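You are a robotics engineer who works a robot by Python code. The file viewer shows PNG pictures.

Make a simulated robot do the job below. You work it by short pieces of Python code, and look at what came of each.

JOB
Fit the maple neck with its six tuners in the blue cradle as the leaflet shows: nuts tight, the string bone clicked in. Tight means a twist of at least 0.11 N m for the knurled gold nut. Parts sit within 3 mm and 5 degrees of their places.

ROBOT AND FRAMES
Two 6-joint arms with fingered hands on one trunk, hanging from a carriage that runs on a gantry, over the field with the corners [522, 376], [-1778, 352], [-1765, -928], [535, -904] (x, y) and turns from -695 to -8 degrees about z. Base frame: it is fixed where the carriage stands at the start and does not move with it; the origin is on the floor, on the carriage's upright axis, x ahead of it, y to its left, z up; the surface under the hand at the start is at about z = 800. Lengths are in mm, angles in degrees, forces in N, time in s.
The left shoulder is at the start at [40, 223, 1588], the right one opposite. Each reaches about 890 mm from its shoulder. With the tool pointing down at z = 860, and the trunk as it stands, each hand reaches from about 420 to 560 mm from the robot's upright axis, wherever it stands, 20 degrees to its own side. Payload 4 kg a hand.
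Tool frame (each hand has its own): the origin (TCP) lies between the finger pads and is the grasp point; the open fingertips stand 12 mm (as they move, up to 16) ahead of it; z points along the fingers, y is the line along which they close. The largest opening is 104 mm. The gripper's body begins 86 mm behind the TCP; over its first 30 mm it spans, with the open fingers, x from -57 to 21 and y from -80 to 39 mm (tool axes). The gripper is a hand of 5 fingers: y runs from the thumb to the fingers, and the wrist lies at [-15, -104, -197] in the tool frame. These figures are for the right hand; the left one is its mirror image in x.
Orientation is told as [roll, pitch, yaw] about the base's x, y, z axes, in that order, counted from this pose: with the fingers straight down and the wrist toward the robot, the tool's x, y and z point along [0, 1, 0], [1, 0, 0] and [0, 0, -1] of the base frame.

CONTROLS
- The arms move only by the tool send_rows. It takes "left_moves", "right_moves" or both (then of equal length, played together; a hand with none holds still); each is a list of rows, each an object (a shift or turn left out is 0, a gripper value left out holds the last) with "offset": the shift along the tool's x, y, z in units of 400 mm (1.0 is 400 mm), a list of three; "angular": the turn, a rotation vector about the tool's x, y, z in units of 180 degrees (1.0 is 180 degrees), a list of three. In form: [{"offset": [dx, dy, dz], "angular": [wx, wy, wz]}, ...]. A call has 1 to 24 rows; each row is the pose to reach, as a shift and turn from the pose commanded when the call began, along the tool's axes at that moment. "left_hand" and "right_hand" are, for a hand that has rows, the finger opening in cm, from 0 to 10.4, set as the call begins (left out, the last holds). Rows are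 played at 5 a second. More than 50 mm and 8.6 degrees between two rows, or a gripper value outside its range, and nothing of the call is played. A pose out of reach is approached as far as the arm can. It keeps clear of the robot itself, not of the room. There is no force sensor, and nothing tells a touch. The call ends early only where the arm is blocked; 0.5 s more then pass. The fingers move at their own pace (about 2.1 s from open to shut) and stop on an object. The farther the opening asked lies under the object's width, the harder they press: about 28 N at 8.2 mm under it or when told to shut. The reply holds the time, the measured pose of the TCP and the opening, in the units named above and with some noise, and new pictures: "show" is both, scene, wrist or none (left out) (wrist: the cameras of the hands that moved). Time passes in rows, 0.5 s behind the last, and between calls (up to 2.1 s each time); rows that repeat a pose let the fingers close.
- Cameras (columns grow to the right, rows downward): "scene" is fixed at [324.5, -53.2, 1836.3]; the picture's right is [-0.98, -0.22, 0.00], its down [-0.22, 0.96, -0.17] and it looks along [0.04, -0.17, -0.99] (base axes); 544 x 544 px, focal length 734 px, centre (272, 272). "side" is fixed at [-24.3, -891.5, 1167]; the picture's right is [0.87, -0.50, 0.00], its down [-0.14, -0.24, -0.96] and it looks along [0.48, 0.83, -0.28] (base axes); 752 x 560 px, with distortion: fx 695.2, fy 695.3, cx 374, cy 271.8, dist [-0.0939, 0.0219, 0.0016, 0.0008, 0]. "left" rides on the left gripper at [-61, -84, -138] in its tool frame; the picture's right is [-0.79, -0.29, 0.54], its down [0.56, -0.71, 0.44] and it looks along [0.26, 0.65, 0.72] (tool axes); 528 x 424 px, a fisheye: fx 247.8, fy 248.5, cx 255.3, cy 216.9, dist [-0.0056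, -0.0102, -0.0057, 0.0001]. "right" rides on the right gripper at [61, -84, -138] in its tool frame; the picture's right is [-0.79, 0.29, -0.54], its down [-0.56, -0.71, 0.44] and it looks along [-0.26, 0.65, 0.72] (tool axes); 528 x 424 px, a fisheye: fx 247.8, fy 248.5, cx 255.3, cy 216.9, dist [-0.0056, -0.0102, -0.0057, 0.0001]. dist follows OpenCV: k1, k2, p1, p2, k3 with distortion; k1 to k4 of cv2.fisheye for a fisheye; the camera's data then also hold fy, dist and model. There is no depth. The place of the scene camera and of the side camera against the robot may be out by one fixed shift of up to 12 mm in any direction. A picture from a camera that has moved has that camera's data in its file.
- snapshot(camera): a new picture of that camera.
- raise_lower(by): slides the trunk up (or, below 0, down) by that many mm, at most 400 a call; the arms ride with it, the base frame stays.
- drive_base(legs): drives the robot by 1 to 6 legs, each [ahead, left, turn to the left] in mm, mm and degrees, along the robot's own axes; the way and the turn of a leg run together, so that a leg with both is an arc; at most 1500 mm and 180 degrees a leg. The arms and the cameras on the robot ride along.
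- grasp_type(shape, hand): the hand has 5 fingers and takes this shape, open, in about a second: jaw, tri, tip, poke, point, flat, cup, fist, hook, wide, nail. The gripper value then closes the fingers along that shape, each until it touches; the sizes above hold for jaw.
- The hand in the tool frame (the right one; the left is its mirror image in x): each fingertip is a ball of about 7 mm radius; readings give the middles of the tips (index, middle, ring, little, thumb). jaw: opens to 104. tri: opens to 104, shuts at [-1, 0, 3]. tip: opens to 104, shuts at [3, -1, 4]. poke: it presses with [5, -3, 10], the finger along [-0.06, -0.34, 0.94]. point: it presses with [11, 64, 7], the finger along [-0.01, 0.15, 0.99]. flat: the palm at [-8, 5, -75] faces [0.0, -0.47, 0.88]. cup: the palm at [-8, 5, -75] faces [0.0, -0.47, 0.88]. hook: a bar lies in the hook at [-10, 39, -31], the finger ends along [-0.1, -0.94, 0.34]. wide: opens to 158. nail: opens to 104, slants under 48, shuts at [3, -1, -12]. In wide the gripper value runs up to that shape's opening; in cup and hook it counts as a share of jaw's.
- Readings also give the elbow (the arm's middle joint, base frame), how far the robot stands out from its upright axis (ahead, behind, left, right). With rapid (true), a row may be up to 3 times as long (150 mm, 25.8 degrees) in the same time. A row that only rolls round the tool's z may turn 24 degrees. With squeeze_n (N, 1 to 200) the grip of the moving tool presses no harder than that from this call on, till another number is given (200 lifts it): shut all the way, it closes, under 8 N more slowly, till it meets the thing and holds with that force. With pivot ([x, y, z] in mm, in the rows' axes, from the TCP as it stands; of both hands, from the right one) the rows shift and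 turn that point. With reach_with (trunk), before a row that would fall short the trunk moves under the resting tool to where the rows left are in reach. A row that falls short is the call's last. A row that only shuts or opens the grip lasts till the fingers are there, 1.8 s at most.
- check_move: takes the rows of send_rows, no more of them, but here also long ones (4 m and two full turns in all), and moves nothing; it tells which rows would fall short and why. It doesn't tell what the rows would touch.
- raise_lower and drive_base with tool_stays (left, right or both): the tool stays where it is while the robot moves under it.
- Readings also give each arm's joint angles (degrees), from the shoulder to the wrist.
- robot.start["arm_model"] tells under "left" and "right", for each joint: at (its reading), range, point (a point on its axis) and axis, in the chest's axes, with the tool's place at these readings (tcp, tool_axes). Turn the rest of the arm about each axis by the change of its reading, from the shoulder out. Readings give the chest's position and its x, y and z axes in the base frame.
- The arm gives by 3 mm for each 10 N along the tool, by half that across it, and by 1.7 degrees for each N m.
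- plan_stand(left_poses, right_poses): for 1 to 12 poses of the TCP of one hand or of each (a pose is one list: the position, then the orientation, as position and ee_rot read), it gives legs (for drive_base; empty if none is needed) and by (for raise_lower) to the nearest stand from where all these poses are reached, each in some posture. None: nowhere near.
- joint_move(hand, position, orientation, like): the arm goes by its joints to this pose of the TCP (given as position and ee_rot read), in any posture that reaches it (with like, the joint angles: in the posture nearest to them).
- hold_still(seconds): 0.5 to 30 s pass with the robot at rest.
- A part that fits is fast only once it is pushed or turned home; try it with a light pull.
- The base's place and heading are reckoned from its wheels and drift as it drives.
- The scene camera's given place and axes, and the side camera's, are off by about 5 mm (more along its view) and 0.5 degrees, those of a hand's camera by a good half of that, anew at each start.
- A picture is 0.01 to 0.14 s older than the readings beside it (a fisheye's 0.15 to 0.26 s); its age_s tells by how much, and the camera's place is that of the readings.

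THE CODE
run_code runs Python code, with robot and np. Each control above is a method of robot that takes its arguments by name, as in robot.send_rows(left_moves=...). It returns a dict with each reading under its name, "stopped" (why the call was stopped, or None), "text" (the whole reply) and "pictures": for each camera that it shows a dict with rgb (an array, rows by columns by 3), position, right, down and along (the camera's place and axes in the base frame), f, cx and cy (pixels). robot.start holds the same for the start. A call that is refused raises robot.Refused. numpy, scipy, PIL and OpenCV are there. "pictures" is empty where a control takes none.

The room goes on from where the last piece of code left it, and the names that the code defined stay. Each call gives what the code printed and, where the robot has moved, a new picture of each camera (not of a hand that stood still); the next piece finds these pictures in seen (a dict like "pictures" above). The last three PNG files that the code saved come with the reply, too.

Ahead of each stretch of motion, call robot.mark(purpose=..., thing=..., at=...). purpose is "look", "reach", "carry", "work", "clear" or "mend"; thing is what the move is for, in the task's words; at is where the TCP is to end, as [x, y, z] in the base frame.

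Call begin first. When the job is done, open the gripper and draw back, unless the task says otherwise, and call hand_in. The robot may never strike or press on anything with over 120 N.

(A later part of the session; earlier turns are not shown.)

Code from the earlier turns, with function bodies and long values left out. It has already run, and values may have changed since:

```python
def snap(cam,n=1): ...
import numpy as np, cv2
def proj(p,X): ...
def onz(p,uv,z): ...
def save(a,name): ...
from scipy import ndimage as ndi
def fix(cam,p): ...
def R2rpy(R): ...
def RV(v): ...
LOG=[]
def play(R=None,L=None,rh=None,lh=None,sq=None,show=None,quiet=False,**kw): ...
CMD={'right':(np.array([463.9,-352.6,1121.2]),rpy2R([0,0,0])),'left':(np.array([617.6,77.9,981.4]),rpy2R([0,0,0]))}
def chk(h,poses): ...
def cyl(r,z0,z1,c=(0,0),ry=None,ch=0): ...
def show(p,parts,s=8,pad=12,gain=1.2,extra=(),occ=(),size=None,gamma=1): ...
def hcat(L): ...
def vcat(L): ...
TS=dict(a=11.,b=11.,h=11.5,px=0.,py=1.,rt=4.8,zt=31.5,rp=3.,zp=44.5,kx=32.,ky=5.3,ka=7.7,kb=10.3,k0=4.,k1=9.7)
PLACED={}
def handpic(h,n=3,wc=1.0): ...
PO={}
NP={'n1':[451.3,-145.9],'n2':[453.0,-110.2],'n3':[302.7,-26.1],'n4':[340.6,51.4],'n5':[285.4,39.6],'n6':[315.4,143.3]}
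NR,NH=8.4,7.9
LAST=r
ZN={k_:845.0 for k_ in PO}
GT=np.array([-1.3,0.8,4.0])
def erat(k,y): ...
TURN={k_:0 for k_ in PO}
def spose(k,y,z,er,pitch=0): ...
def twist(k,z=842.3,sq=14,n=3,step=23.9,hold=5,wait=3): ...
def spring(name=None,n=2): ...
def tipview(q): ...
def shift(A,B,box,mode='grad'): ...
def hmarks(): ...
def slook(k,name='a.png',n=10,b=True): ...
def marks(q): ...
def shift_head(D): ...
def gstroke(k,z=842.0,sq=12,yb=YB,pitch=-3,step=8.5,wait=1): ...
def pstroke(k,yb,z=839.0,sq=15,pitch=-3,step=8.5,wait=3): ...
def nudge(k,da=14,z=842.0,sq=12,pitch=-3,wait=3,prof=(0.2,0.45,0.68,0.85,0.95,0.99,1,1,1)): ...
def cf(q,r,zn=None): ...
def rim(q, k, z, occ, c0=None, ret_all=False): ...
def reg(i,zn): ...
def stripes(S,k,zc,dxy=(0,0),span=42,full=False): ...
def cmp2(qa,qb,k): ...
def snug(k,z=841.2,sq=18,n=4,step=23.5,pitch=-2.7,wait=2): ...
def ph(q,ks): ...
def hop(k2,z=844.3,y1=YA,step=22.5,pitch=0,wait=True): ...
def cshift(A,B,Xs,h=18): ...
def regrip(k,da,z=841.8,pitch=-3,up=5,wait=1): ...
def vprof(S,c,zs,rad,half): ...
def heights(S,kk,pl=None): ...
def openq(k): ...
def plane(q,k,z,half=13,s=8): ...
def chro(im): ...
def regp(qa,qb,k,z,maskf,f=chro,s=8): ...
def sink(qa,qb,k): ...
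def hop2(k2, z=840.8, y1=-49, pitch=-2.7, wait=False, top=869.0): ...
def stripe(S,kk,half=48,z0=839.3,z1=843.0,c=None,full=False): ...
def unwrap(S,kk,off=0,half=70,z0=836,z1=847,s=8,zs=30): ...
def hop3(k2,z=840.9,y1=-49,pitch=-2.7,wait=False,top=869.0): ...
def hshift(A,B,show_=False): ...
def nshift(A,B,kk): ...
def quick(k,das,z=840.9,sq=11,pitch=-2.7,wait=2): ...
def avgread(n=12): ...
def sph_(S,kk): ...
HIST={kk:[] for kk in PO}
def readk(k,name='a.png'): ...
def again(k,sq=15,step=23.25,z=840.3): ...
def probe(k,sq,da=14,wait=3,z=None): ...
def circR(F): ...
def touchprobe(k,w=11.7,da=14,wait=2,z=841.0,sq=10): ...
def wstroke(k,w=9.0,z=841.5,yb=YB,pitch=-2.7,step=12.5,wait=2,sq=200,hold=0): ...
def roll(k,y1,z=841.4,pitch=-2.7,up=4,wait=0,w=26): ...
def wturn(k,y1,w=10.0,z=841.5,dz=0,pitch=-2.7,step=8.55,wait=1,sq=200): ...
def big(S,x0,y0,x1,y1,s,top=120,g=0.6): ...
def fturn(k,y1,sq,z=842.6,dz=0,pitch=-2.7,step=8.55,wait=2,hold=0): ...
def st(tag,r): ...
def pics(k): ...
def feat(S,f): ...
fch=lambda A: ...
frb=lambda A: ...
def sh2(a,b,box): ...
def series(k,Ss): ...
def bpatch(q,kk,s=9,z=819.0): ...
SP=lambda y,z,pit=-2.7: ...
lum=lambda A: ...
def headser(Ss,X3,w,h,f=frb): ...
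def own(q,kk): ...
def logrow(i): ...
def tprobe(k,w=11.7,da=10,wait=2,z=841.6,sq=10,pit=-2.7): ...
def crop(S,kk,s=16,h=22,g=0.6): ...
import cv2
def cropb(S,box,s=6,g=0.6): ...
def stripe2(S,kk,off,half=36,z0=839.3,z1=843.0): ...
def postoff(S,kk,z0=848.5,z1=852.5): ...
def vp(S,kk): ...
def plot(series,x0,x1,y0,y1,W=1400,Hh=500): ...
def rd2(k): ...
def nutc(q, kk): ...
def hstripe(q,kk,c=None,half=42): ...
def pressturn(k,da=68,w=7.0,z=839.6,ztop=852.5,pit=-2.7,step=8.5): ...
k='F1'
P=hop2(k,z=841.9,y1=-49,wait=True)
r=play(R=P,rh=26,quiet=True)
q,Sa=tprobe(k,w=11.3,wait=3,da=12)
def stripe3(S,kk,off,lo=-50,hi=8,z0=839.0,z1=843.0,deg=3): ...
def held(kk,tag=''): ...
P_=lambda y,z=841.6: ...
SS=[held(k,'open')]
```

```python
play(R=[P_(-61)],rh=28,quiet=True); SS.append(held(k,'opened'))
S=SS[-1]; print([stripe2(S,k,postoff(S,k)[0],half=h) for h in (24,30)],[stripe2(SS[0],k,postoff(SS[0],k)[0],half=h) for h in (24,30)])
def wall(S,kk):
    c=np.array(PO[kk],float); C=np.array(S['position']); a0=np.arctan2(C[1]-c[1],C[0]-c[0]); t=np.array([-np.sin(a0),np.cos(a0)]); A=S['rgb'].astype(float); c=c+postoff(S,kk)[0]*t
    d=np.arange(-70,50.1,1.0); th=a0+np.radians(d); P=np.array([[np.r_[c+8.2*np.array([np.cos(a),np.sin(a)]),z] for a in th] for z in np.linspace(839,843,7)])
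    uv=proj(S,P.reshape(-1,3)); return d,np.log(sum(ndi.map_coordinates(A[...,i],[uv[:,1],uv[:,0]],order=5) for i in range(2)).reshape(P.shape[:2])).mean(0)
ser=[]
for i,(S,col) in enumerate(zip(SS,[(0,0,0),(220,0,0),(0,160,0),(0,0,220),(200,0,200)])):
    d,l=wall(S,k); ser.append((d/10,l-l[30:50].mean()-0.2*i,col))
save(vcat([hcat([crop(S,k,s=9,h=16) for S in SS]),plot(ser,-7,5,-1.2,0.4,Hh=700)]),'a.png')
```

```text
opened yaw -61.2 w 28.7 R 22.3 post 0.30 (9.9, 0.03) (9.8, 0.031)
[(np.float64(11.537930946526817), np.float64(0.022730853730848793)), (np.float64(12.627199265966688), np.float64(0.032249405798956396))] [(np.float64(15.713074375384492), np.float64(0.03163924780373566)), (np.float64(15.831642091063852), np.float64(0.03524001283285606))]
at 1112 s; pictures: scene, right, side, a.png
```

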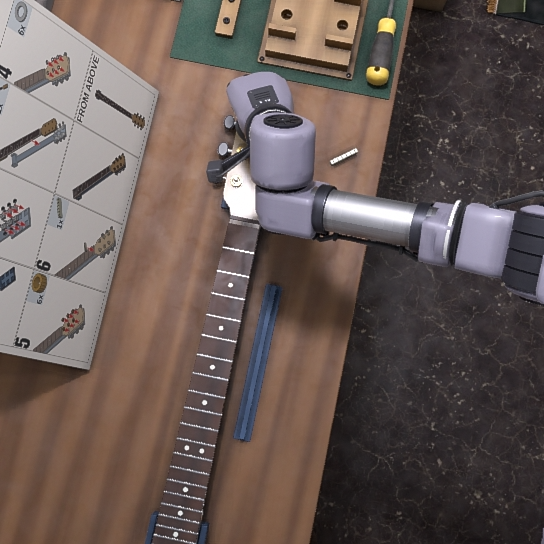

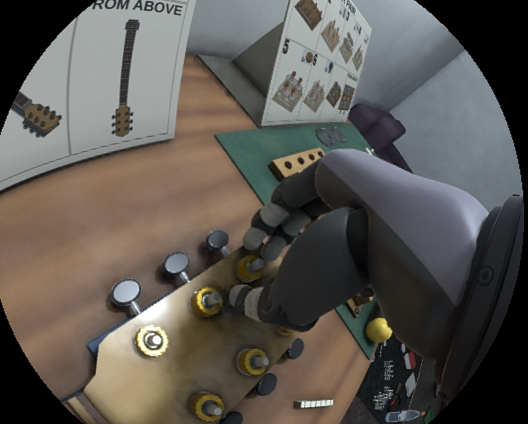

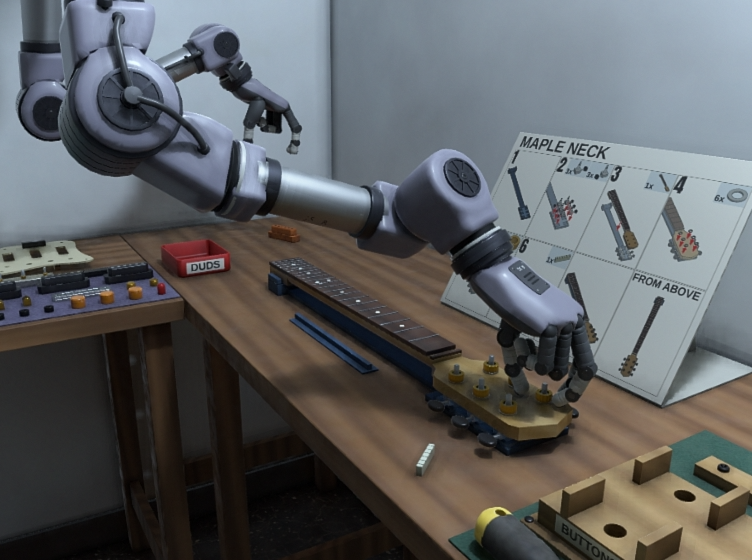

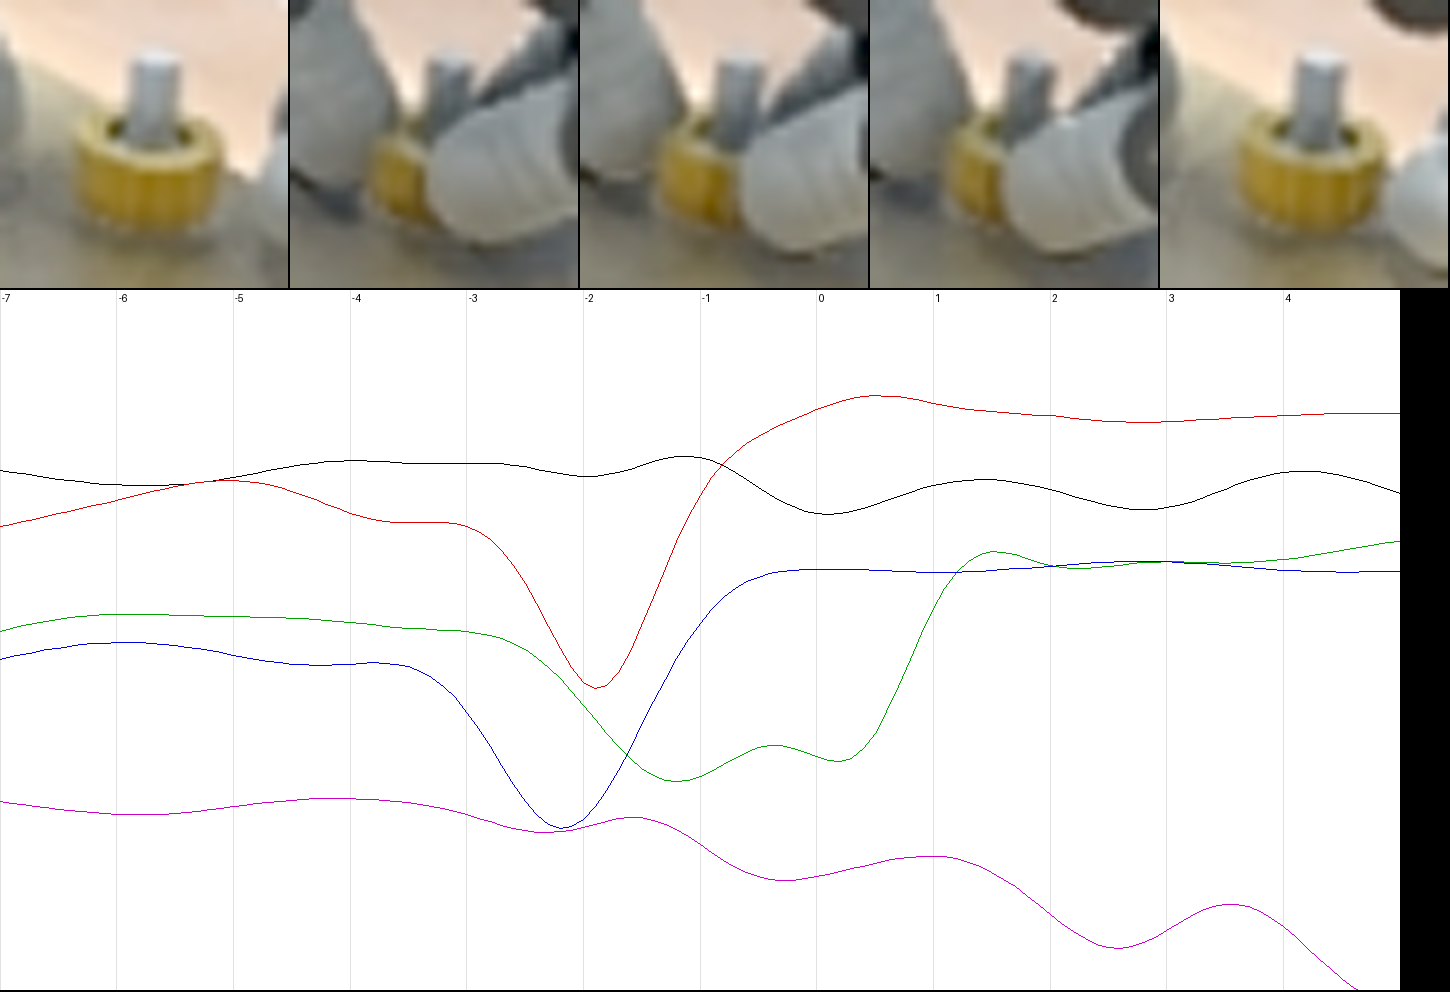

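```python
import types
print(TS, NH, NR, ZN)
print({n:(v[0][:,2].min().round(2),v[0][:,2].max().round(2),v[1][:,2].max().round(2),v[2][:,2].max().round(2)) for n,v in PLACED.items()})
print({n:np.round(v,2).tolist() for n,v in NP.items()})
S=fix('side',snap('side',30))
def cropg(S,box,s,g=0.55,mx=160):
    im=S['rgb'][box[1]:box[3],box[0]:box[2]].astype(np.float32); im=(np.clip(im/mx,0,1)**g*255).astype(np.uint8)
    return cv2.resize(im,None,fx=s,fy=s,interpolation=cv2.INTER_CUBIC)
save(cropg(S,(410,345,590,465),9),'a.png')
save(cropg(S,(255,245,345,315),10),'b.png')
```

```text
{'a': np.float64(10.55293608540536), 'b': np.float64(11.247856070371947), 'h': np.float64(11.876548544875645), 'px': np.float64(-0.23625308752054794), 'py': np.float64(2.200537194638921), 'rt': np.float64(4.852109764411656), 'zt': np.float64(31.390724444766526), 'rp': np.float64(2.978431990667892), 'zp': np.float64(44.7446622621345), 'kx': np.float64(32.026644899489106), 'ky': np.float64(5.311858653338656), 'ka': np.float64(7.805799872493414), 'kb': np.float64(10.375778938529779), 'k0': np.float64(3.9631974364102853), 'k1': np.float64(9.677661894609187)} 7.9 8.4 {'F1': 841.0, 'F2': 841.0, 'F3': 841.0, 'N1': 841.0, 'N2': 841.0, 'N3': 841.0}
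{'T2': (np.float64(809.4), np.float64(821.28), np.float64(840.79), np.float64(854.14)), 'T1': (np.float64(809.4), np.float64(821.28), np.float64(840.79), np.float64(854.14)), 'T3': (np.float64(809.4), np.float64(821.28), np.float64(840.79), np.float64(854.14)), 'T4': (np.float64(809.4), np.float64(821.28), np.float64(840.79), np.float64(854.14)), 'T5': (np.float64(809.4), np.float64(821.28), np.float64(840.79), np.float64(854.14)), 'T6': (np.float64(809.4), np.float64(821.28), np.float64(840.79), np.float64(854.14))}
{'n1': [469.7, -144.3], 'n2': [453.1, -110.1], 'n3': [302.7, -26.1], 'n4': [340.6, 51.4], 'n5': [285.4, 39.6], 'n6': [315.38, 141.79]}
at 1117 s; pictures: a.png, b.png
```

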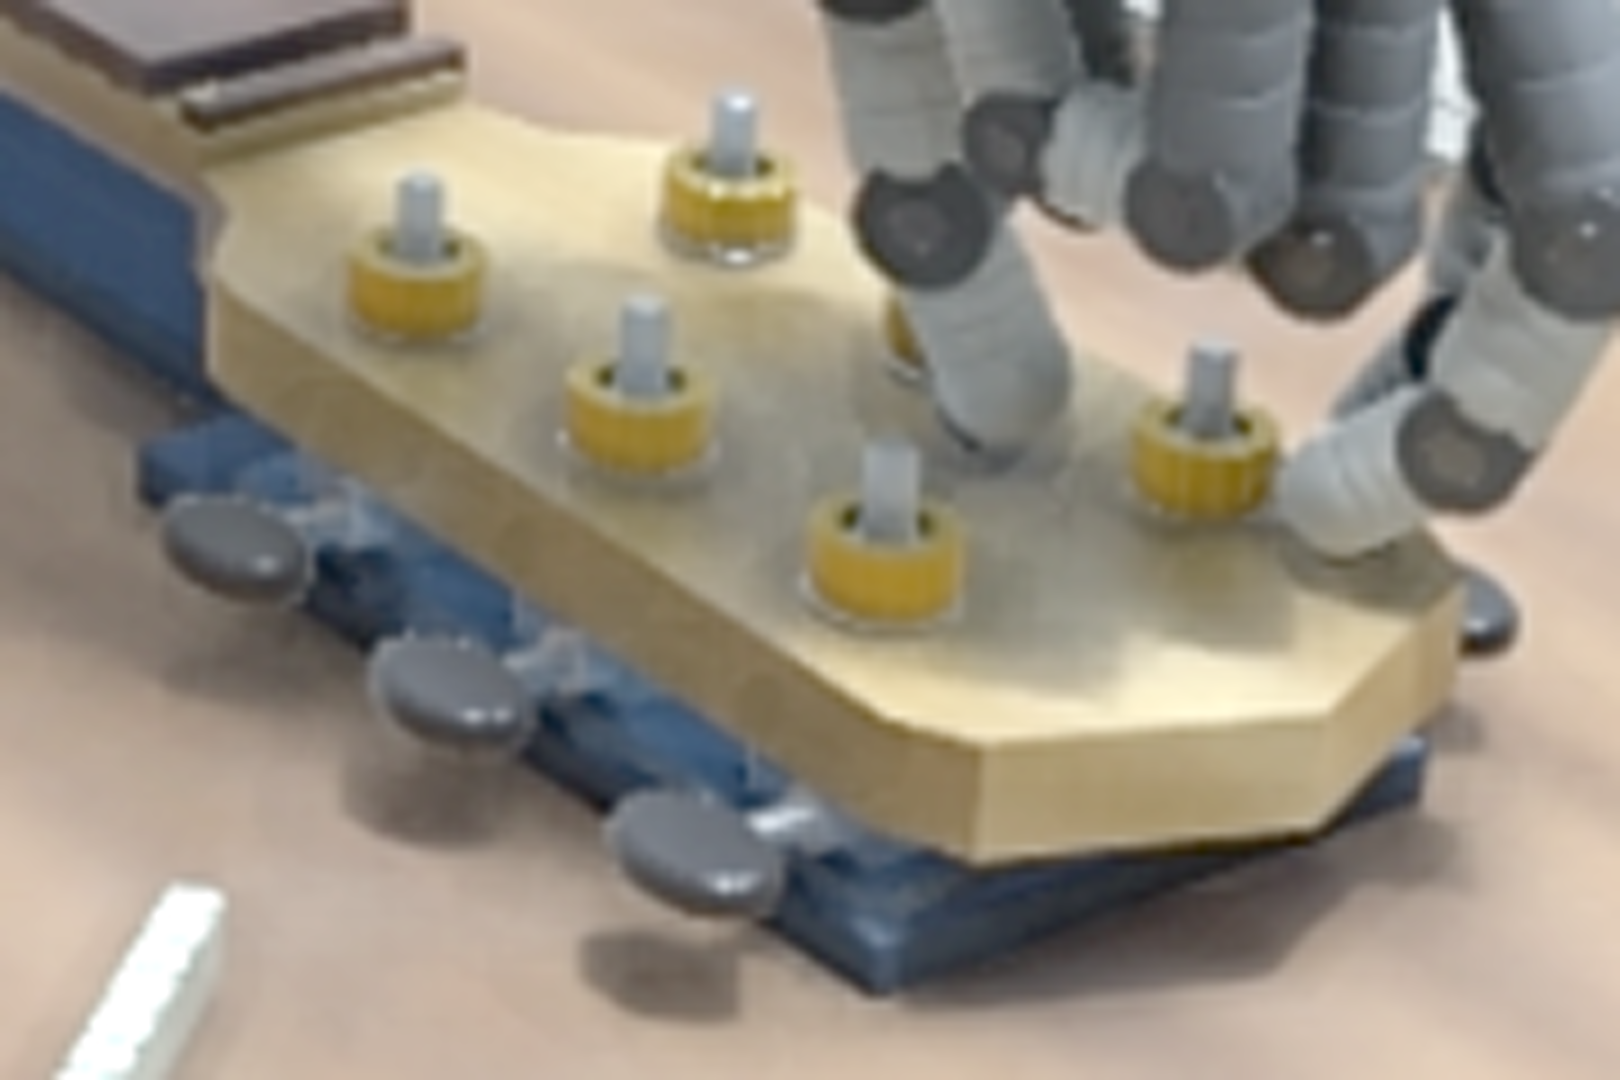

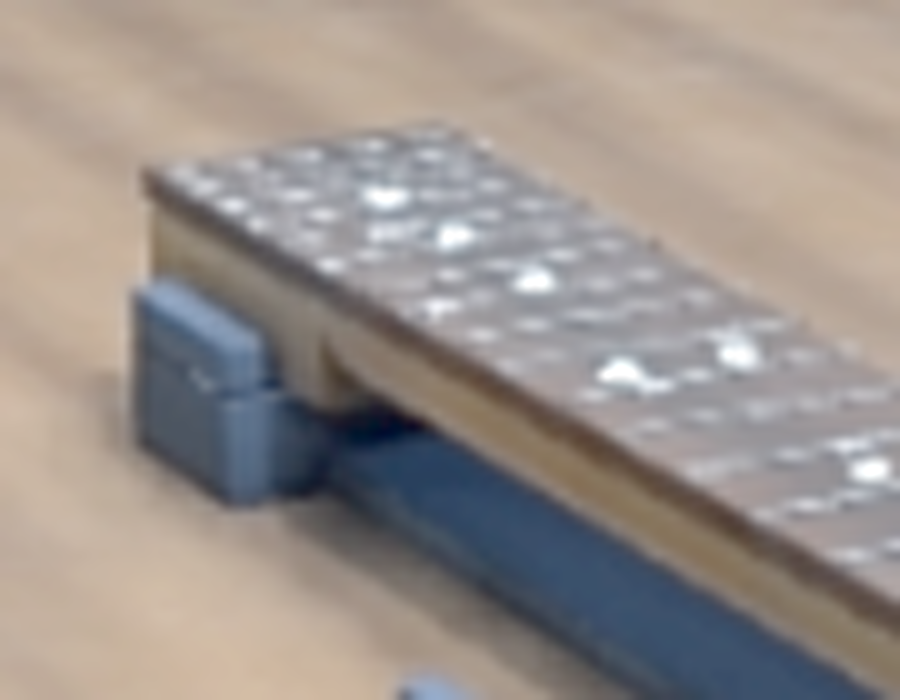

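```python
P_=lambda y,z=842.2: spose(k,y,z,erat(k,y),-2.7)
robot.mark(purpose='work',thing='knurled gold nut',at=[PO[k][0],PO[k][1],846.5])
r=roll(k,-12,z=842.2,up=2)
def held2(kk,tag=''):
    S=fix('side',snap('side',24)); Q=handpic('right',10); po=postoff(S,kk)[0]; F=np.array(LAST['right_fingertips'])[[0,1,4]]
    print(tag,'yaw',LAST['right_ee_rot'][2],'w',LAST['right_gripper_width'],'R %.1f'%circR(F)[1],'post %.2f'%po,stripe3(S,kk,po,lo=-24,hi=24,deg=2),F.tolist(),(np.array(LAST['right_position'])-CMD['right'][0]).round(1)); return S,Q
HS=[held2(k,'open')]
play(R=[P_(-12)]*2,rh=12.5,sq=5,quiet=True); HS.append(held2(k,'closed'))
for y in (-19,-26,-33,-40):
    play(R=[P_(y+0.3),P_(y)],quiet=True); HS.append(held2(k,str(y))); TURN[k]+=7
ser=[]
for i,((S,Q),col) in enumerate(zip(HS,[(0,0,0),(220,0,0),(0,160,0),(0,0,220),(200,0,200),(0,150,150)])):
    d,l=wall(S,k); ser.append((d/10,l-l[55:85].mean()-0.2*i,col))
save(vcat([hcat([crop(S,k,s=8,h=16) for S,Q in HS]),hcat([cropg(Q,(228,250,270,292),6,mx=140) for S,Q in HS]),plot(ser,-7,5,-1.3,0.3,Hh=700)]),'a.png')
```

```text
open yaw -12.3 w 26.9 R 21.5 post 0.52 (18.3, 0.036) [[7.4, 20.6, 3.5], [-9.5, 19.4, 4.1], [-0.4, -21.2, 3.1]] [ 4.1 -3.5  0.9]
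closed yaw -12.2 w 15.0 R 15.3 post 0.32 (3.1, 0.042) [[7.2, 15.3, 4.0], [-9.4, 12.4, 3.2], [0.7, -14.0, 2.5]] [ 3.  -2.9  2.8]
-19 yaw -18.8 w 13.1 R 13.6 post 0.50 (1.0, 0.011) [[6.6, 13.2, 3.4], [-10.3, 12.1, 4.0], [0.4, -11.5, 2.2]] [ 2.7 -2.3  2.4]
-26 yaw -26.2 w 12.2 R 14.2 post 0.73 (19.6, 0.006) [[6.6, 13.2, 3.4], [-9.6, 12.6, 3.2], [0.6, -12.9, 3.3]] [ 2.6 -2.5  2.5]
-33 yaw -33.0 w 14.1 R 13.3 post 0.79 (16.5, 0.034) [[7.4, 11.9, 3.8], [-9.8, 11.2, 3.1], [0.0, -11.8, 2.9]] [ 2.4 -2.7  2. ]
-40 yaw -39.9 w 12.8 R 14.8 post 0.69 (14.4, 0.049) [[6.9, 14.4, 4.2], [-10.3, 13.3, 5.0], [-0.1, -12.9, 2.0]] [ 1.6 -2.1  2.3]
at 1130 s; pictures: scene, right, side, a.png
```

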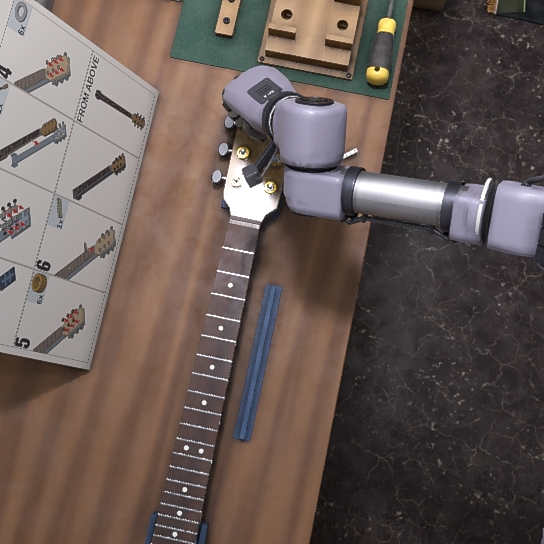

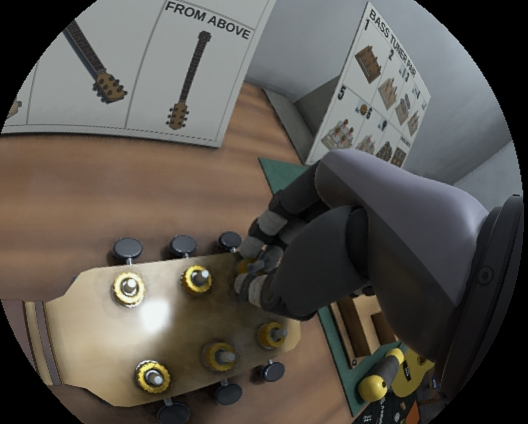

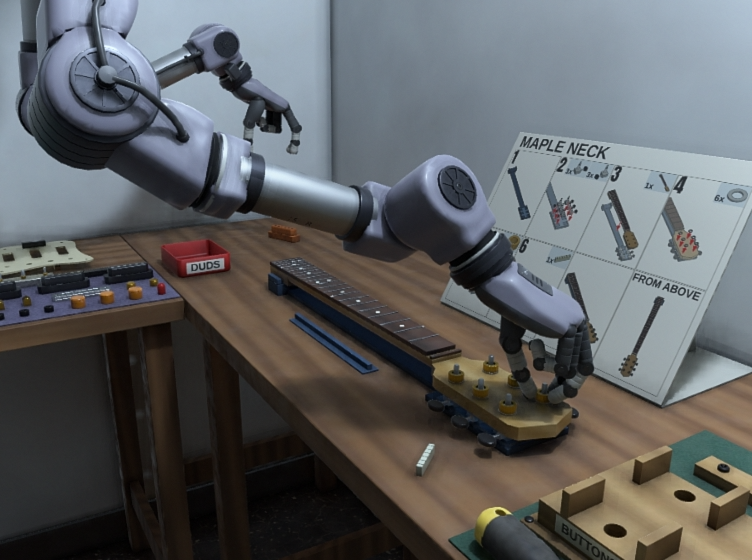

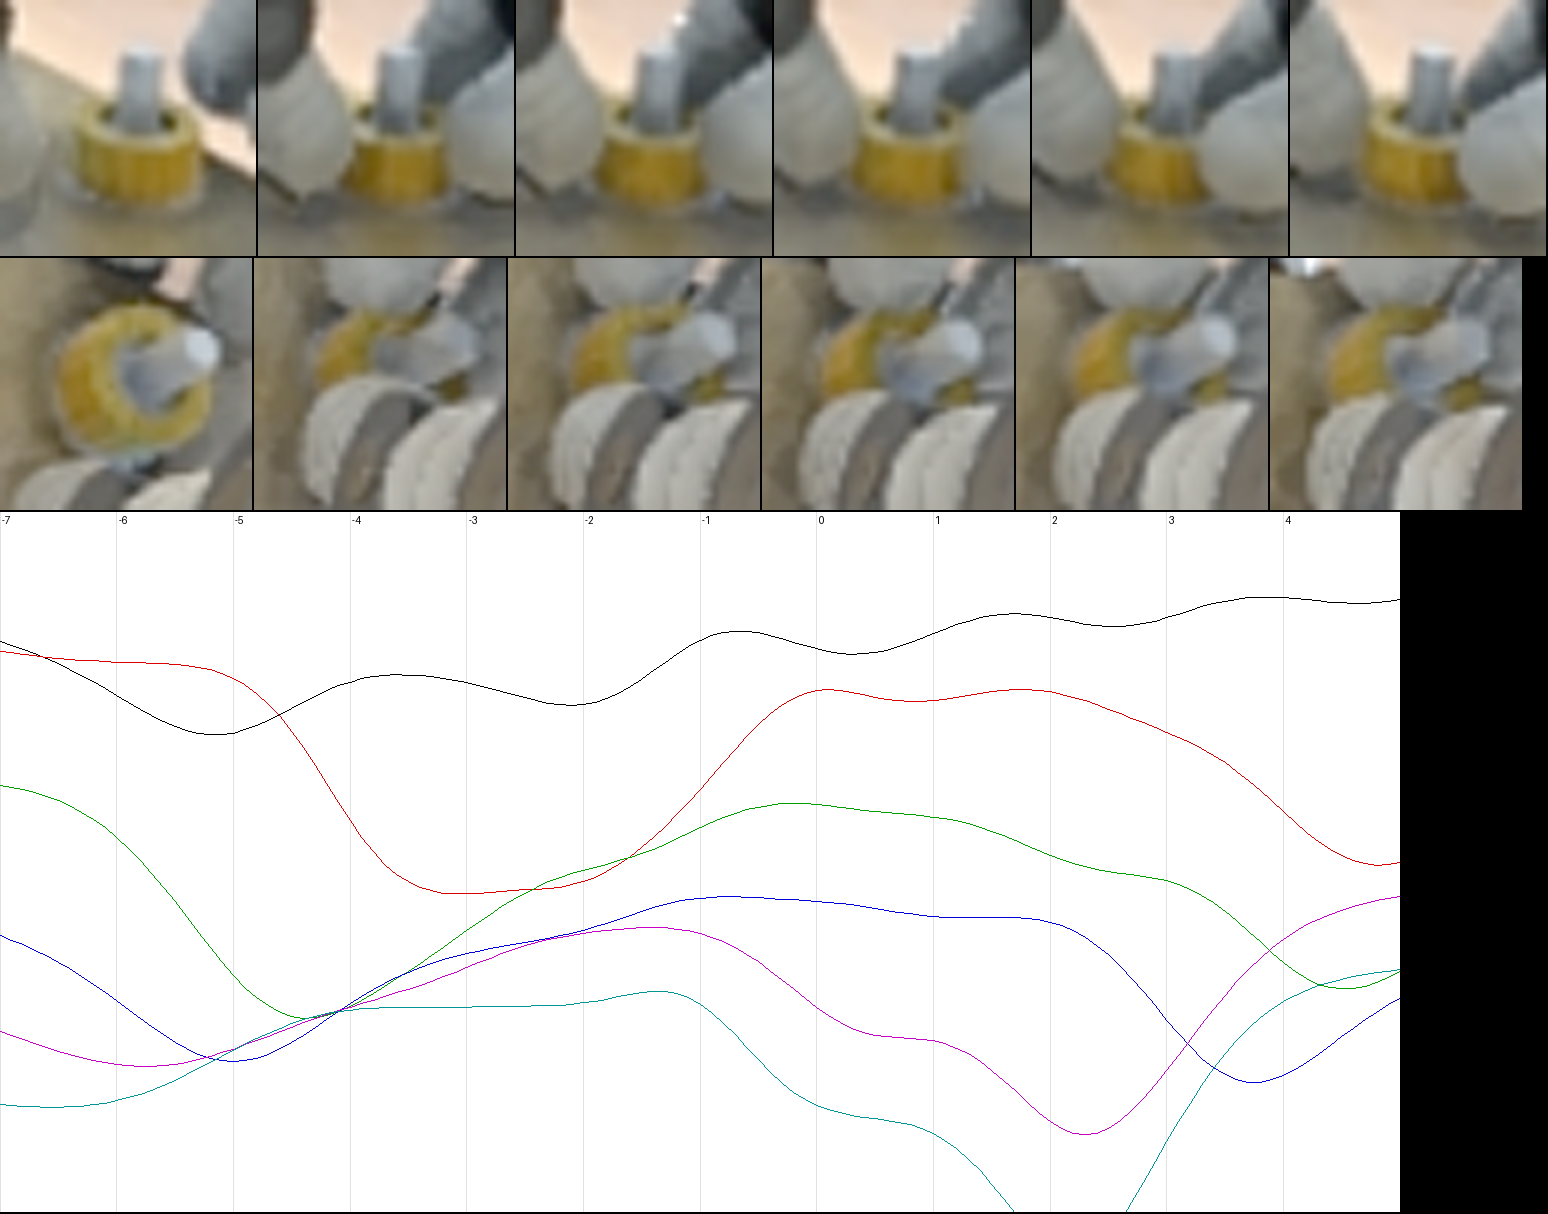

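```python
play(R=[P_(-44.7),P_(-45)],quiet=True); TURN[k]+=5
play(R=[P_(-45),P_(-45),P_(-48.7,841.7),P_(-49,841.6)],rh=26,quiet=True)
q,Sa=rd2(k); print(hstripe(q,k)); ph(q,['F2','F3','N2','N3'])
print([(round(LOG[i][1]['clock'],1),LOG[i][1]['right_gripper_width']) for i in range(len(LOG)-24,len(LOG))])
```

```text
camfit [ 0.69 -1.8  -0.62 -0.19  0.18 -0.1 ] [0.05 0.05 0.1  0.07 0.06 0.03] 0.7 tcp-cmd [ 2.6  -2.42  1.53]
 yaw -49 nut in tool [-1.51  0.69  4.13] tips [[6.3, 19.8, 3.3], [-10.1, 19.1, 3.5], [-0.4, -20.8, 2.7]] r [20.6 20.3 21.6] z [842.7 842.5 841.4]
  read F1 (16.1, np.float64(0.041), np.float64(0.2)) edge-centred (np.float64(16.6), np.float64(0.041), np.float64(0.23)) change -19.0, follow -5.0
   F1 nut (array([0.47, 0.05]), np.float32(0.93)) post (array([0.38, 0.03]), np.float32(0.99))
(1.4, 0.013, array([0.93, 0.33]))
   F2 phase 16.1 amp 0.12 sd 1.1 [-0.27  0.44]
   F3 phase 13.3 amp 0.20 sd 0.6 [ 0.13 -0.18]
   N2 phase 13.8 amp 0.15 sd 0.4 [0.28 0.11]
   N3 phase 4.5 amp 0.12 sd 0.5 [-0.31 -0.18]
[(1060.3, 24.4), (1065.7, 11.8), (1067.6, 27.5), (1069.3, 0.2), (1073.5, 26.7), (1076.4, 12.4), (1079.7, 26.8), (1082.8, 26.1), (1087.1, 9.7), (1090.6, 26.8), (1095.8, 11.2), (1099.3, 25.8), (1107.3, 10.7), (1108.5, 12.3), (1109.3, 10.9), (1110.3, 28.7), (1118.3, 26.9), (1120.0, 15.0), (1121.1, 13.1), (1122.3, 12.2), (1124.7, 14.1), (1129.3, 12.8), (1130.7, 13.0), (1132.4, 24.9)]
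at 1135 s; pictures: scene, right, side
```

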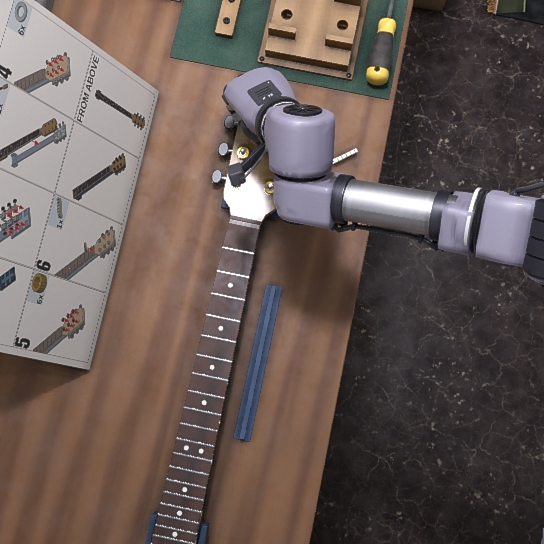

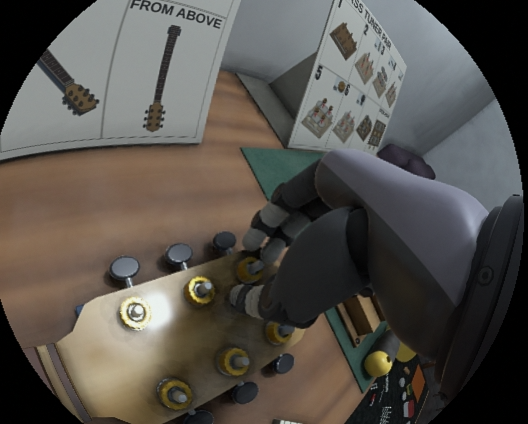

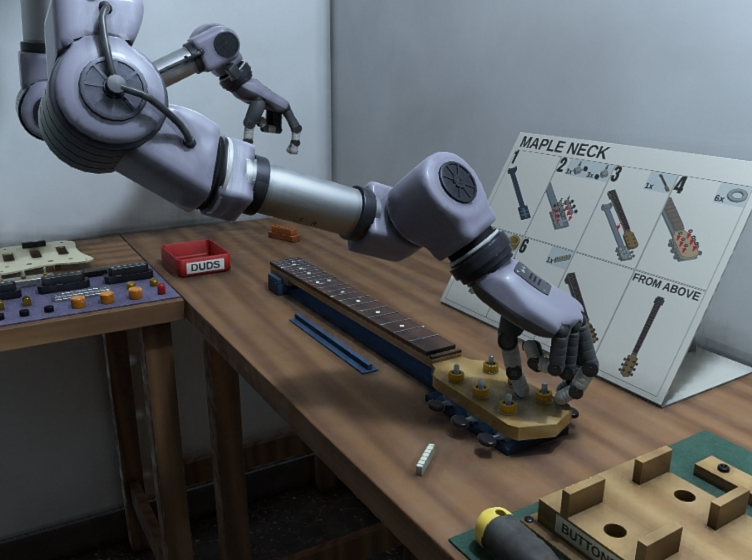

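```python
def cprobe(k,da=10,w=11.5,sq=8,z=841.8,y1=-49):
    P_=lambda y: spose(k,y,z,erat(k,y),-2.7)
    robot.mark(purpose='work',thing='knurled gold nut',at=[PO[k][0],PO[k][1],846.0])
    ya=R2rpy(CMD['right'][1])[2]
    if abs(ya-(y1+da))>0.5:
        n=int(np.ceil(abs(y1+da-ya)/8.4)); play(R=[P_(ya+(y1+da-ya)*(i+1)/n) for i in range(n)],rh=26,quiet=True)
    r=play(R=[P_(y1+da)]*3+[P_(y1+da*(1-f)) for f in (0.35,0.75,1)],rh=w,sq=sq,quiet=True); TURN[k]+=da; print(logrow(len(LOG)-1))
    play(R=[P_(y1)]*2,rh=26,quiet=True)
    q,Sa=rd2(k); print('   hand',hstripe(q,k)); return q,Sa
q,Sa=cprobe(k,10)
```

```text
384 t1138 F1 tri yaw  -49.0/ -49.0 w  10.5 R 13.0 tipz [844.5, 844.1, 844.7] dz  3.1 dxy [3.4, -2.0] 
camfit [ 0.22 -1.11 -0.93 -0.26  0.19 -0.24] [0.05 0.05 0.1  0.07 0.06 0.03] 0.7 tcp-cmd [ 2.02 -2.37  0.79]
 yaw -49 nut in tool [-1.07  1.15  3.62] tips [[6.7, 19.7, 4.3], [-9.9, 20.2, 4.4], [-0.5, -21.2, 3.6]] r [20.1 21.  22.3] z [841.1 841.2 840. ]
  read F1 (13.3, np.float64(0.029), np.float64(0.19)) edge-centred (np.float64(13.5), np.float64(0.029), np.float64(0.19)) change -2.8, follow -10.0
   F1 nut (array([-0., -0.]), np.float32(0.99)) post (array([-0.01,  0.01]), np.float32(1.0))
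   hand (18.2, 0.017, array([0.42, 0.56]))
at 1142 s; pictures: scene, side
```

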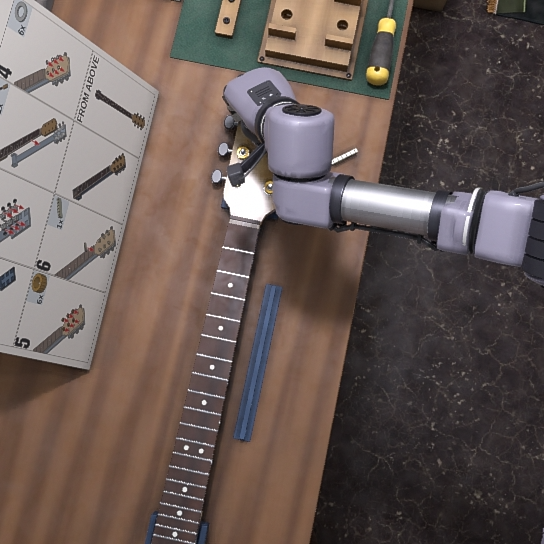

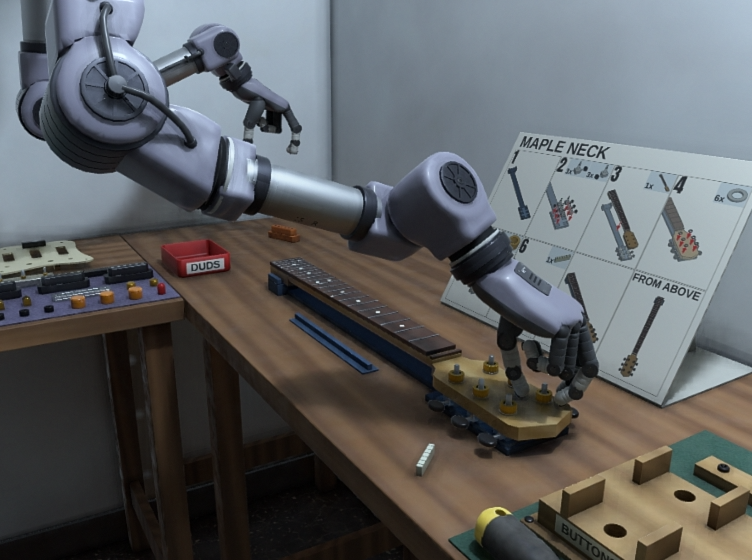

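```python
def ctwist(k,da=90,sq=13,z=841.4,y1=-49,step=12.9,w=0,wait=2):
    P_=lambda y: spose(k,y,z,erat(k,y),-2.7)
    robot.mark(purpose='work',thing='knurled gold nut',at=[PO[k][0],PO[k][1],846.0])
    ya=R2rpy(CMD['right'][1])[2]
    if abs(ya-(y1+da))>0.5: roll(k,y1+da,z=z+0.3,up=3)
    n=int(np.ceil(da/step)); r=play(R=[P_(y1+da)]*wait+[P_(y1+da*(1-(i+1)/n)) for i in range(n)],rh=w,sq=sq,quiet=True,**({'rapid':True} if da/n>8.6 else {})); TURN[k]+=da; print(logrow(len(LOG)-1),np.array(r['right_fingertips'])[[0,1,4]].tolist())
    play(R=[P_(y1)]*2,rh=26,quiet=True)
    q,Sa=rd2(k); print('   hand',hstripe(q,k)); return q,Sa
q,Sa=ctwist(k,90)
```

```text
387 t1148 F1 tri yaw  -49.0/ -49.1 w   0.0 R 14.6 tipz [851.0, 845.6, 848.9] dz  6.7 dxy [4.5, -1.0]  [[5.1, -6.8, -1.2], [-10.3, 10.6, 5.0], [-4.3, -4.2, 1.0]]
camfit [ 0.93 -1.48 -0.98 -0.2   0.2  -0.21] [0.05 0.05 0.1  0.08 0.06 0.04] 0.73 tcp-cmd [ 3.02 -2.73  1.57]
 yaw -49 nut in tool [-1.61  0.2   3.95] tips [[8.2, 22.6, 4.6], [-9.9, 20.6, 4.4], [0.2, -20.9, 3.1]] r [24.5 22.  21.2] z [841.4 841.6 840.8]
  read F1 (16.0, np.float64(0.043), np.float64(0.3)) edge-centred (np.float64(16.8), np.float64(0.044), np.float64(0.23)) change -17.3, follow -10.0
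   F1 nut (array([0.08, 0.01]), np.float32(0.99)) post (array([ 0.07, -0.  ]), np.float32(1.0))
   hand (17.8, 0.008, array([0.7 , 0.42]))
at 1152 s; pictures: scene, side
```

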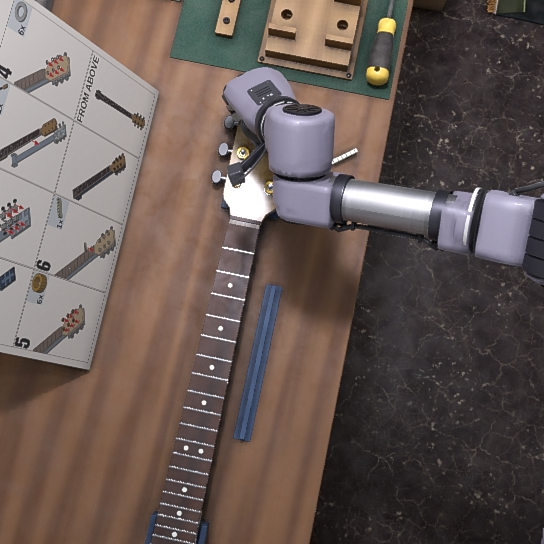

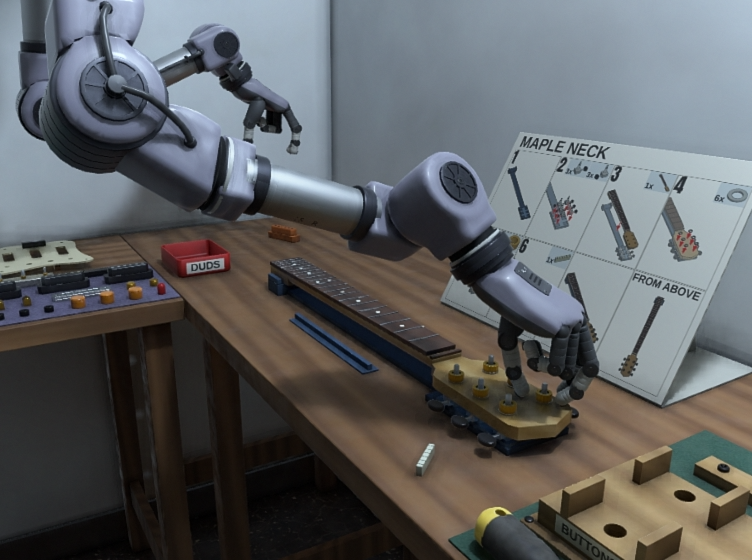

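```python
GT0=np.array(GT,float); GT=np.array([-1.0,0.8,4.0])
def ftwist(k,y0=8,inc=(7,16,16,8.5,2.7,0.8),sq=15,z=841.1,y1=-49):
    P_=lambda y,z=z: spose(k,y,z,erat(k,y),-2.7)
    robot.mark(purpose='work',thing='knurled gold nut',at=[PO[k][0],PO[k][1],846.0])
    ys=y0-np.cumsum((0.3,0.4)+tuple(inc)); r=play(R=[P_(y) for y in ys],rh=0,sq=sq,quiet=True,rapid=True); i=len(LOG)-1
    yr=ys[-1]+(y1-ys[-1])*np.array([0.2,0.45,0.7,0.93,1.0]); zs=z+np.array([0,0,0.2,0.5,0.6])
    r2=play(R=[P_(y,zz) for y,zz in zip(yr,zs)],rh=26,quiet=True); TURN[k]+=y0-y1
    print(logrow(i),np.array(r['right_fingertips'])[[0,1,4]].tolist(),'| open',r2['right_gripper_width'],r2['stopped'])
    q,Sa=rd2(k); print('   hand',hstripe(q,k)); return q,Sa
robot.mark(purpose='reach',thing='knurled gold nut',at=[PO[k][0],PO[k][1],846.0])
r=roll(k,8,z=841.5,up=2.5)
print((np.array(LAST['right_position'])-CMD['right'][0]).round(1))
q,Sa=ftwist(k); ph(q,['F2','F3','N2','N3'])
```

```text
[ 2.3 -2.5  3.5]
390 t1156 F1 tri yaw  -43.7/ -43.6 w   0.1 R 10.1 tipz [848.6, 851.2, 850.7] dz  9.3 dxy [1.3, -4.3]  [[6.0, 5.9, 4.1], [-9.3, -3.6, 1.1], [-2.3, -4.9, 1.4]] | open 28.9 None
camfit [ 1.13 -1.31 -0.69 -0.13  0.19 -0.15] [0.05 0.05 0.1  0.08 0.07 0.04] 0.76 tcp-cmd [ 2.88 -2.62  1.43]
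 yaw -49 nut in tool [-0.99  0.38  4.12] tips [[6.6, 20.8, 3.6], [-10.4, 20.1, 4.3], [-0.2, -24.0, 3.1]] r [21.7 21.8 24.4] z [842.4 841.7 840.9]
  read F1 (1.3, np.float64(0.032), np.float64(-0.21)) edge-centred (np.float64(2.3), np.float64(0.032), np.float64(0.19)) change -14.7, follow -17.0
   F1 nut (array([-0.55, -0.04]), np.float32(0.96)) post (array([-0.37, -0.18]), np.float32(0.98))
   hand (4.0, 0.007, array([0.43, 0.92]))
   F2 phase 16.4 amp 0.10 sd 1.0 [-0.29  0.64]
   F3 phase 14.1 amp 0.19 sd 0.5 [ 0.09 -0.05]
   N2 phase 14.5 amp 0.16 sd 0.4 [0.33 0.27]
   N3 phase 6.7 amp 0.09 sd 1.7 [0.17 0.  ]
at 1161 s; pictures: scene, side
```

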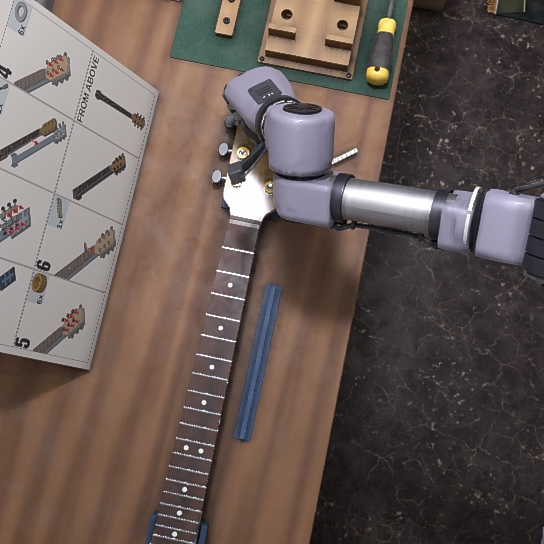

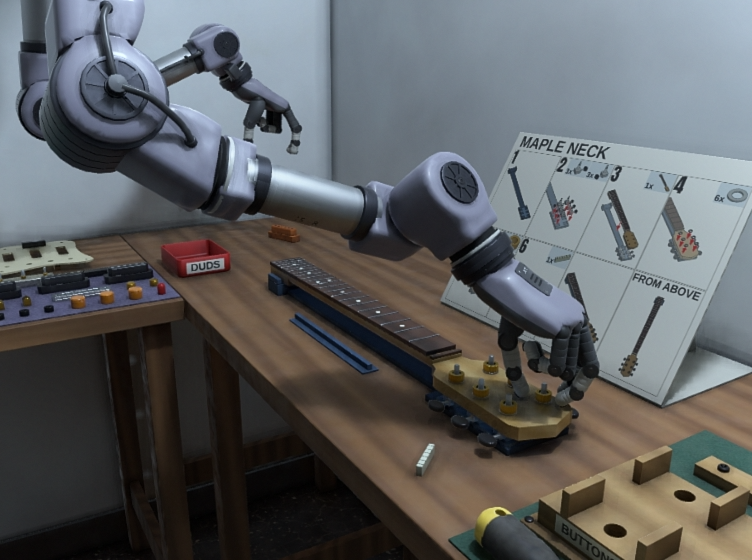

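```python
GT=GT0.copy()
q,Sa=cprobe(k,10)
```

```text
393 t1164 F1 tri yaw  -49.0/ -49.2 w  11.1 R 14.3 tipz [842.8, 842.6, 842.7] dz  2.4 dxy [3.4, -1.9] 
camfit [ 0.18 -1.49 -0.89 -0.22  0.07 -0.34] [0.05 0.05 0.1  0.07 0.06 0.04] 0.76 tcp-cmd [ 2.13 -2.95  1.24]
 yaw -49 nut in tool [-0.79  0.61  4.04] tips [[6.5, 20.1, 4.1], [-9.8, 19.8, 3.3], [0.4, -20.6, 2.3]] r [20.8 21.1 21.3] z [841.9 842.8 841.7]
  read F1 (17.5, np.float64(0.043), np.float64(0.0)) edge-centred (np.float64(17.6), np.float64(0.043), np.float64(0.24)) change -3.8, follow -10.0
   F1 nut (array([ 0.35, -0.03]), np.float32(0.95)) post (array([0.19, 0.04]), np.float32(0.99))
   hand (19.0, 0.007, array([0.05, 1.  ]))
at 1168 s; pictures: scene, side
```

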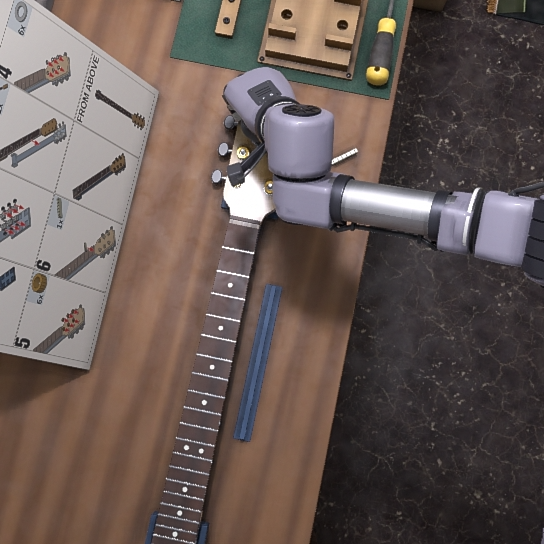

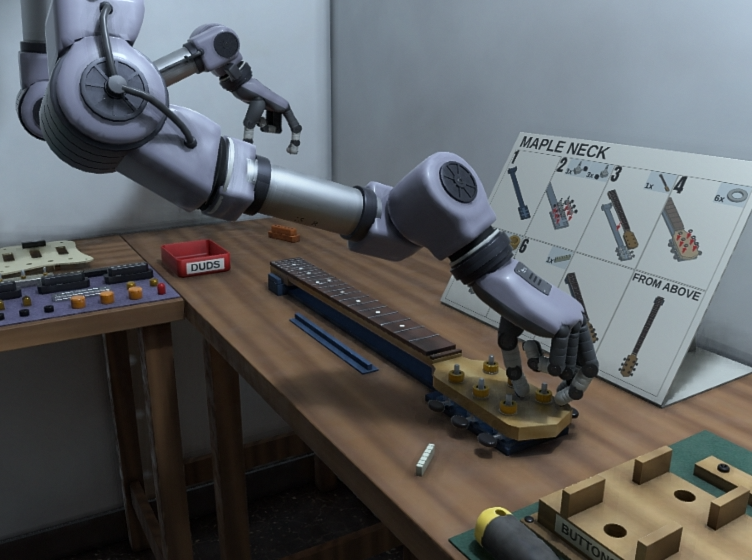

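```python
def swing(kk,ref=-1,lo=2):
    H=HIST[kk]; qr=H[ref][2]; sg=1 if kk[0]=='F' else -1
    for i,h in enumerate(H):
        if h[2] is None or i<lo: continue
        q=h[2]; b=shift(qr,q,(211,231,238,254)); n=shift(qr,q,(237,258,262,283))
        ub=np.array([224.,242.]); un=np.array([251.,270.])
        B0=onz(qr,ub,818.5); B1=onz(q,ub+b[0],818.5); N0=onz(qr,un,843); N1=onz(q,un+n[0],843)
        v0=np.ravel(B0-N0)[:2]; v1=np.ravel(B1-N1)[:2]; da=np.degrees(np.arctan2(v1[1],v1[0])-np.arctan2(v0[1],v0[0]))
        s=stripe2(h[1],kk,postoff(h[1],kk)[0])[0]
        print(i,'turn %.0f'%h[3],'side %.1f'%s,'swing %.1f'%da,'rel %.1f'%((s-da)%20),'button',np.ravel(B1-B0)[:2].round(2),'nut',np.ravel(N1-N0)[:2].round(2),round(float(b[1]),2),round(float(n[1]),2))
swing('F1'); swing('F2',lo=0)
save(vcat([hcat([cropg(h[2],(200,222,280,295),4,mx=170) for h in HIST['F1'][-6:]])]),'a.png')
```

```text
2 turn 1271 side 7.0 swing 0.7 rel 6.3 button [0.02 0.79] nut [-0.02  0.41] 0.85 0.72
3 turn 1365 side 13.3 swing 1.5 rel 11.7 button [-0.11  0.32] nut [-0.28 -0.5 ] 0.82 0.68
4 turn 1459 side 17.1 swing 1.8 rel 15.3 button [-0.13  0.47] nut [-0.61 -0.43] 0.87 0.74
5 turn 1553 side 5.4 swing 1.2 rel 4.2 button [-0.16  0.02] nut [-0.27 -0.65] 0.95 0.91
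6 turn 1567 side 12.0 swing 1.0 rel 10.9 button [0.04 0.09] nut [-0.   -0.48] 0.88 0.87
7 turn 1581 side 19.4 swing 0.7 rel 18.7 button [-0.03  0.02] nut [-0.16 -0.35] 0.9 0.88
8 turn 1953 side 7.4 swing 1.2 rel 6.3 button [0.09 0.33] nut [-0.03 -0.3 ] 0.87 0.85
9 turn 1961 side 16.2 swing 1.2 rel 15.0 button [0.27 0.11] nut [ 0.2  -0.54] 0.92 0.93
10 turn 1777 side 7.2 swing 2.3 rel 4.9 button [0.56 2.81] nut [0.42 1.58] 0.84 0.79
11 turn 1957 side 8.9 swing 1.6 rel 7.4 button [-0.29  0.54] nut [-0.62 -0.27] 0.82 0.73
12 turn 2027 side 8.6 swing 0.9 rel 7.7 button [-0.16  0.79] nut [-0.3  0.3] 0.86 0.69
13 turn 2039 side 15.1 swing 0.6 rel 14.5 button [-0.15  0.58] nut [-0.19  0.23] 0.89 0.88
14 turn 2084 side 16.0 swing 0.5 rel 15.5 button [0.32 0.02] nut [ 0.33 -0.23] 0.88 0.9
15 turn 2094 side 13.4 swing 0.5 rel 12.9 button [-0.    0.29] nut [0.06 0.02] 0.85 0.79
16 turn 2184 side 15.9 swing 1.0 rel 14.9 button [ 0.37 -0.08] nut [ 0.42 -0.63] 0.86 0.87
17 turn 2241 side 1.3 swing -1.6 rel 2.9 button [-0.19 -0.77] nut [0.03 0.07] 0.89 0.88
18 turn 2251 side 17.4 swing 0.0 rel 17.4 button [0. 0.] nut [0. 0.] 1.0 1.0
0 turn 1314 side 18.3 swing -0.1 rel 18.4 button [-0.01  0.3 ] nut [-0.    0.37] 0.91 0.8
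1 turn 1326 side 12.7 swing -0.6 rel 13.3 button [0.08 0.17] nut [0.04 0.53] 0.87 0.88
2 turn 1416 side 3.9 swing 0.8 rel 3.1 button [0.01 0.3 ] nut [ 0.15 -0.14] 0.88 0.63
3 turn 1428 side 13.0 swing 0.0 rel 13.0 button [0. 0.] nut [0. 0.] 1.0 1.0
at 1168 s; pictures: a.png
```

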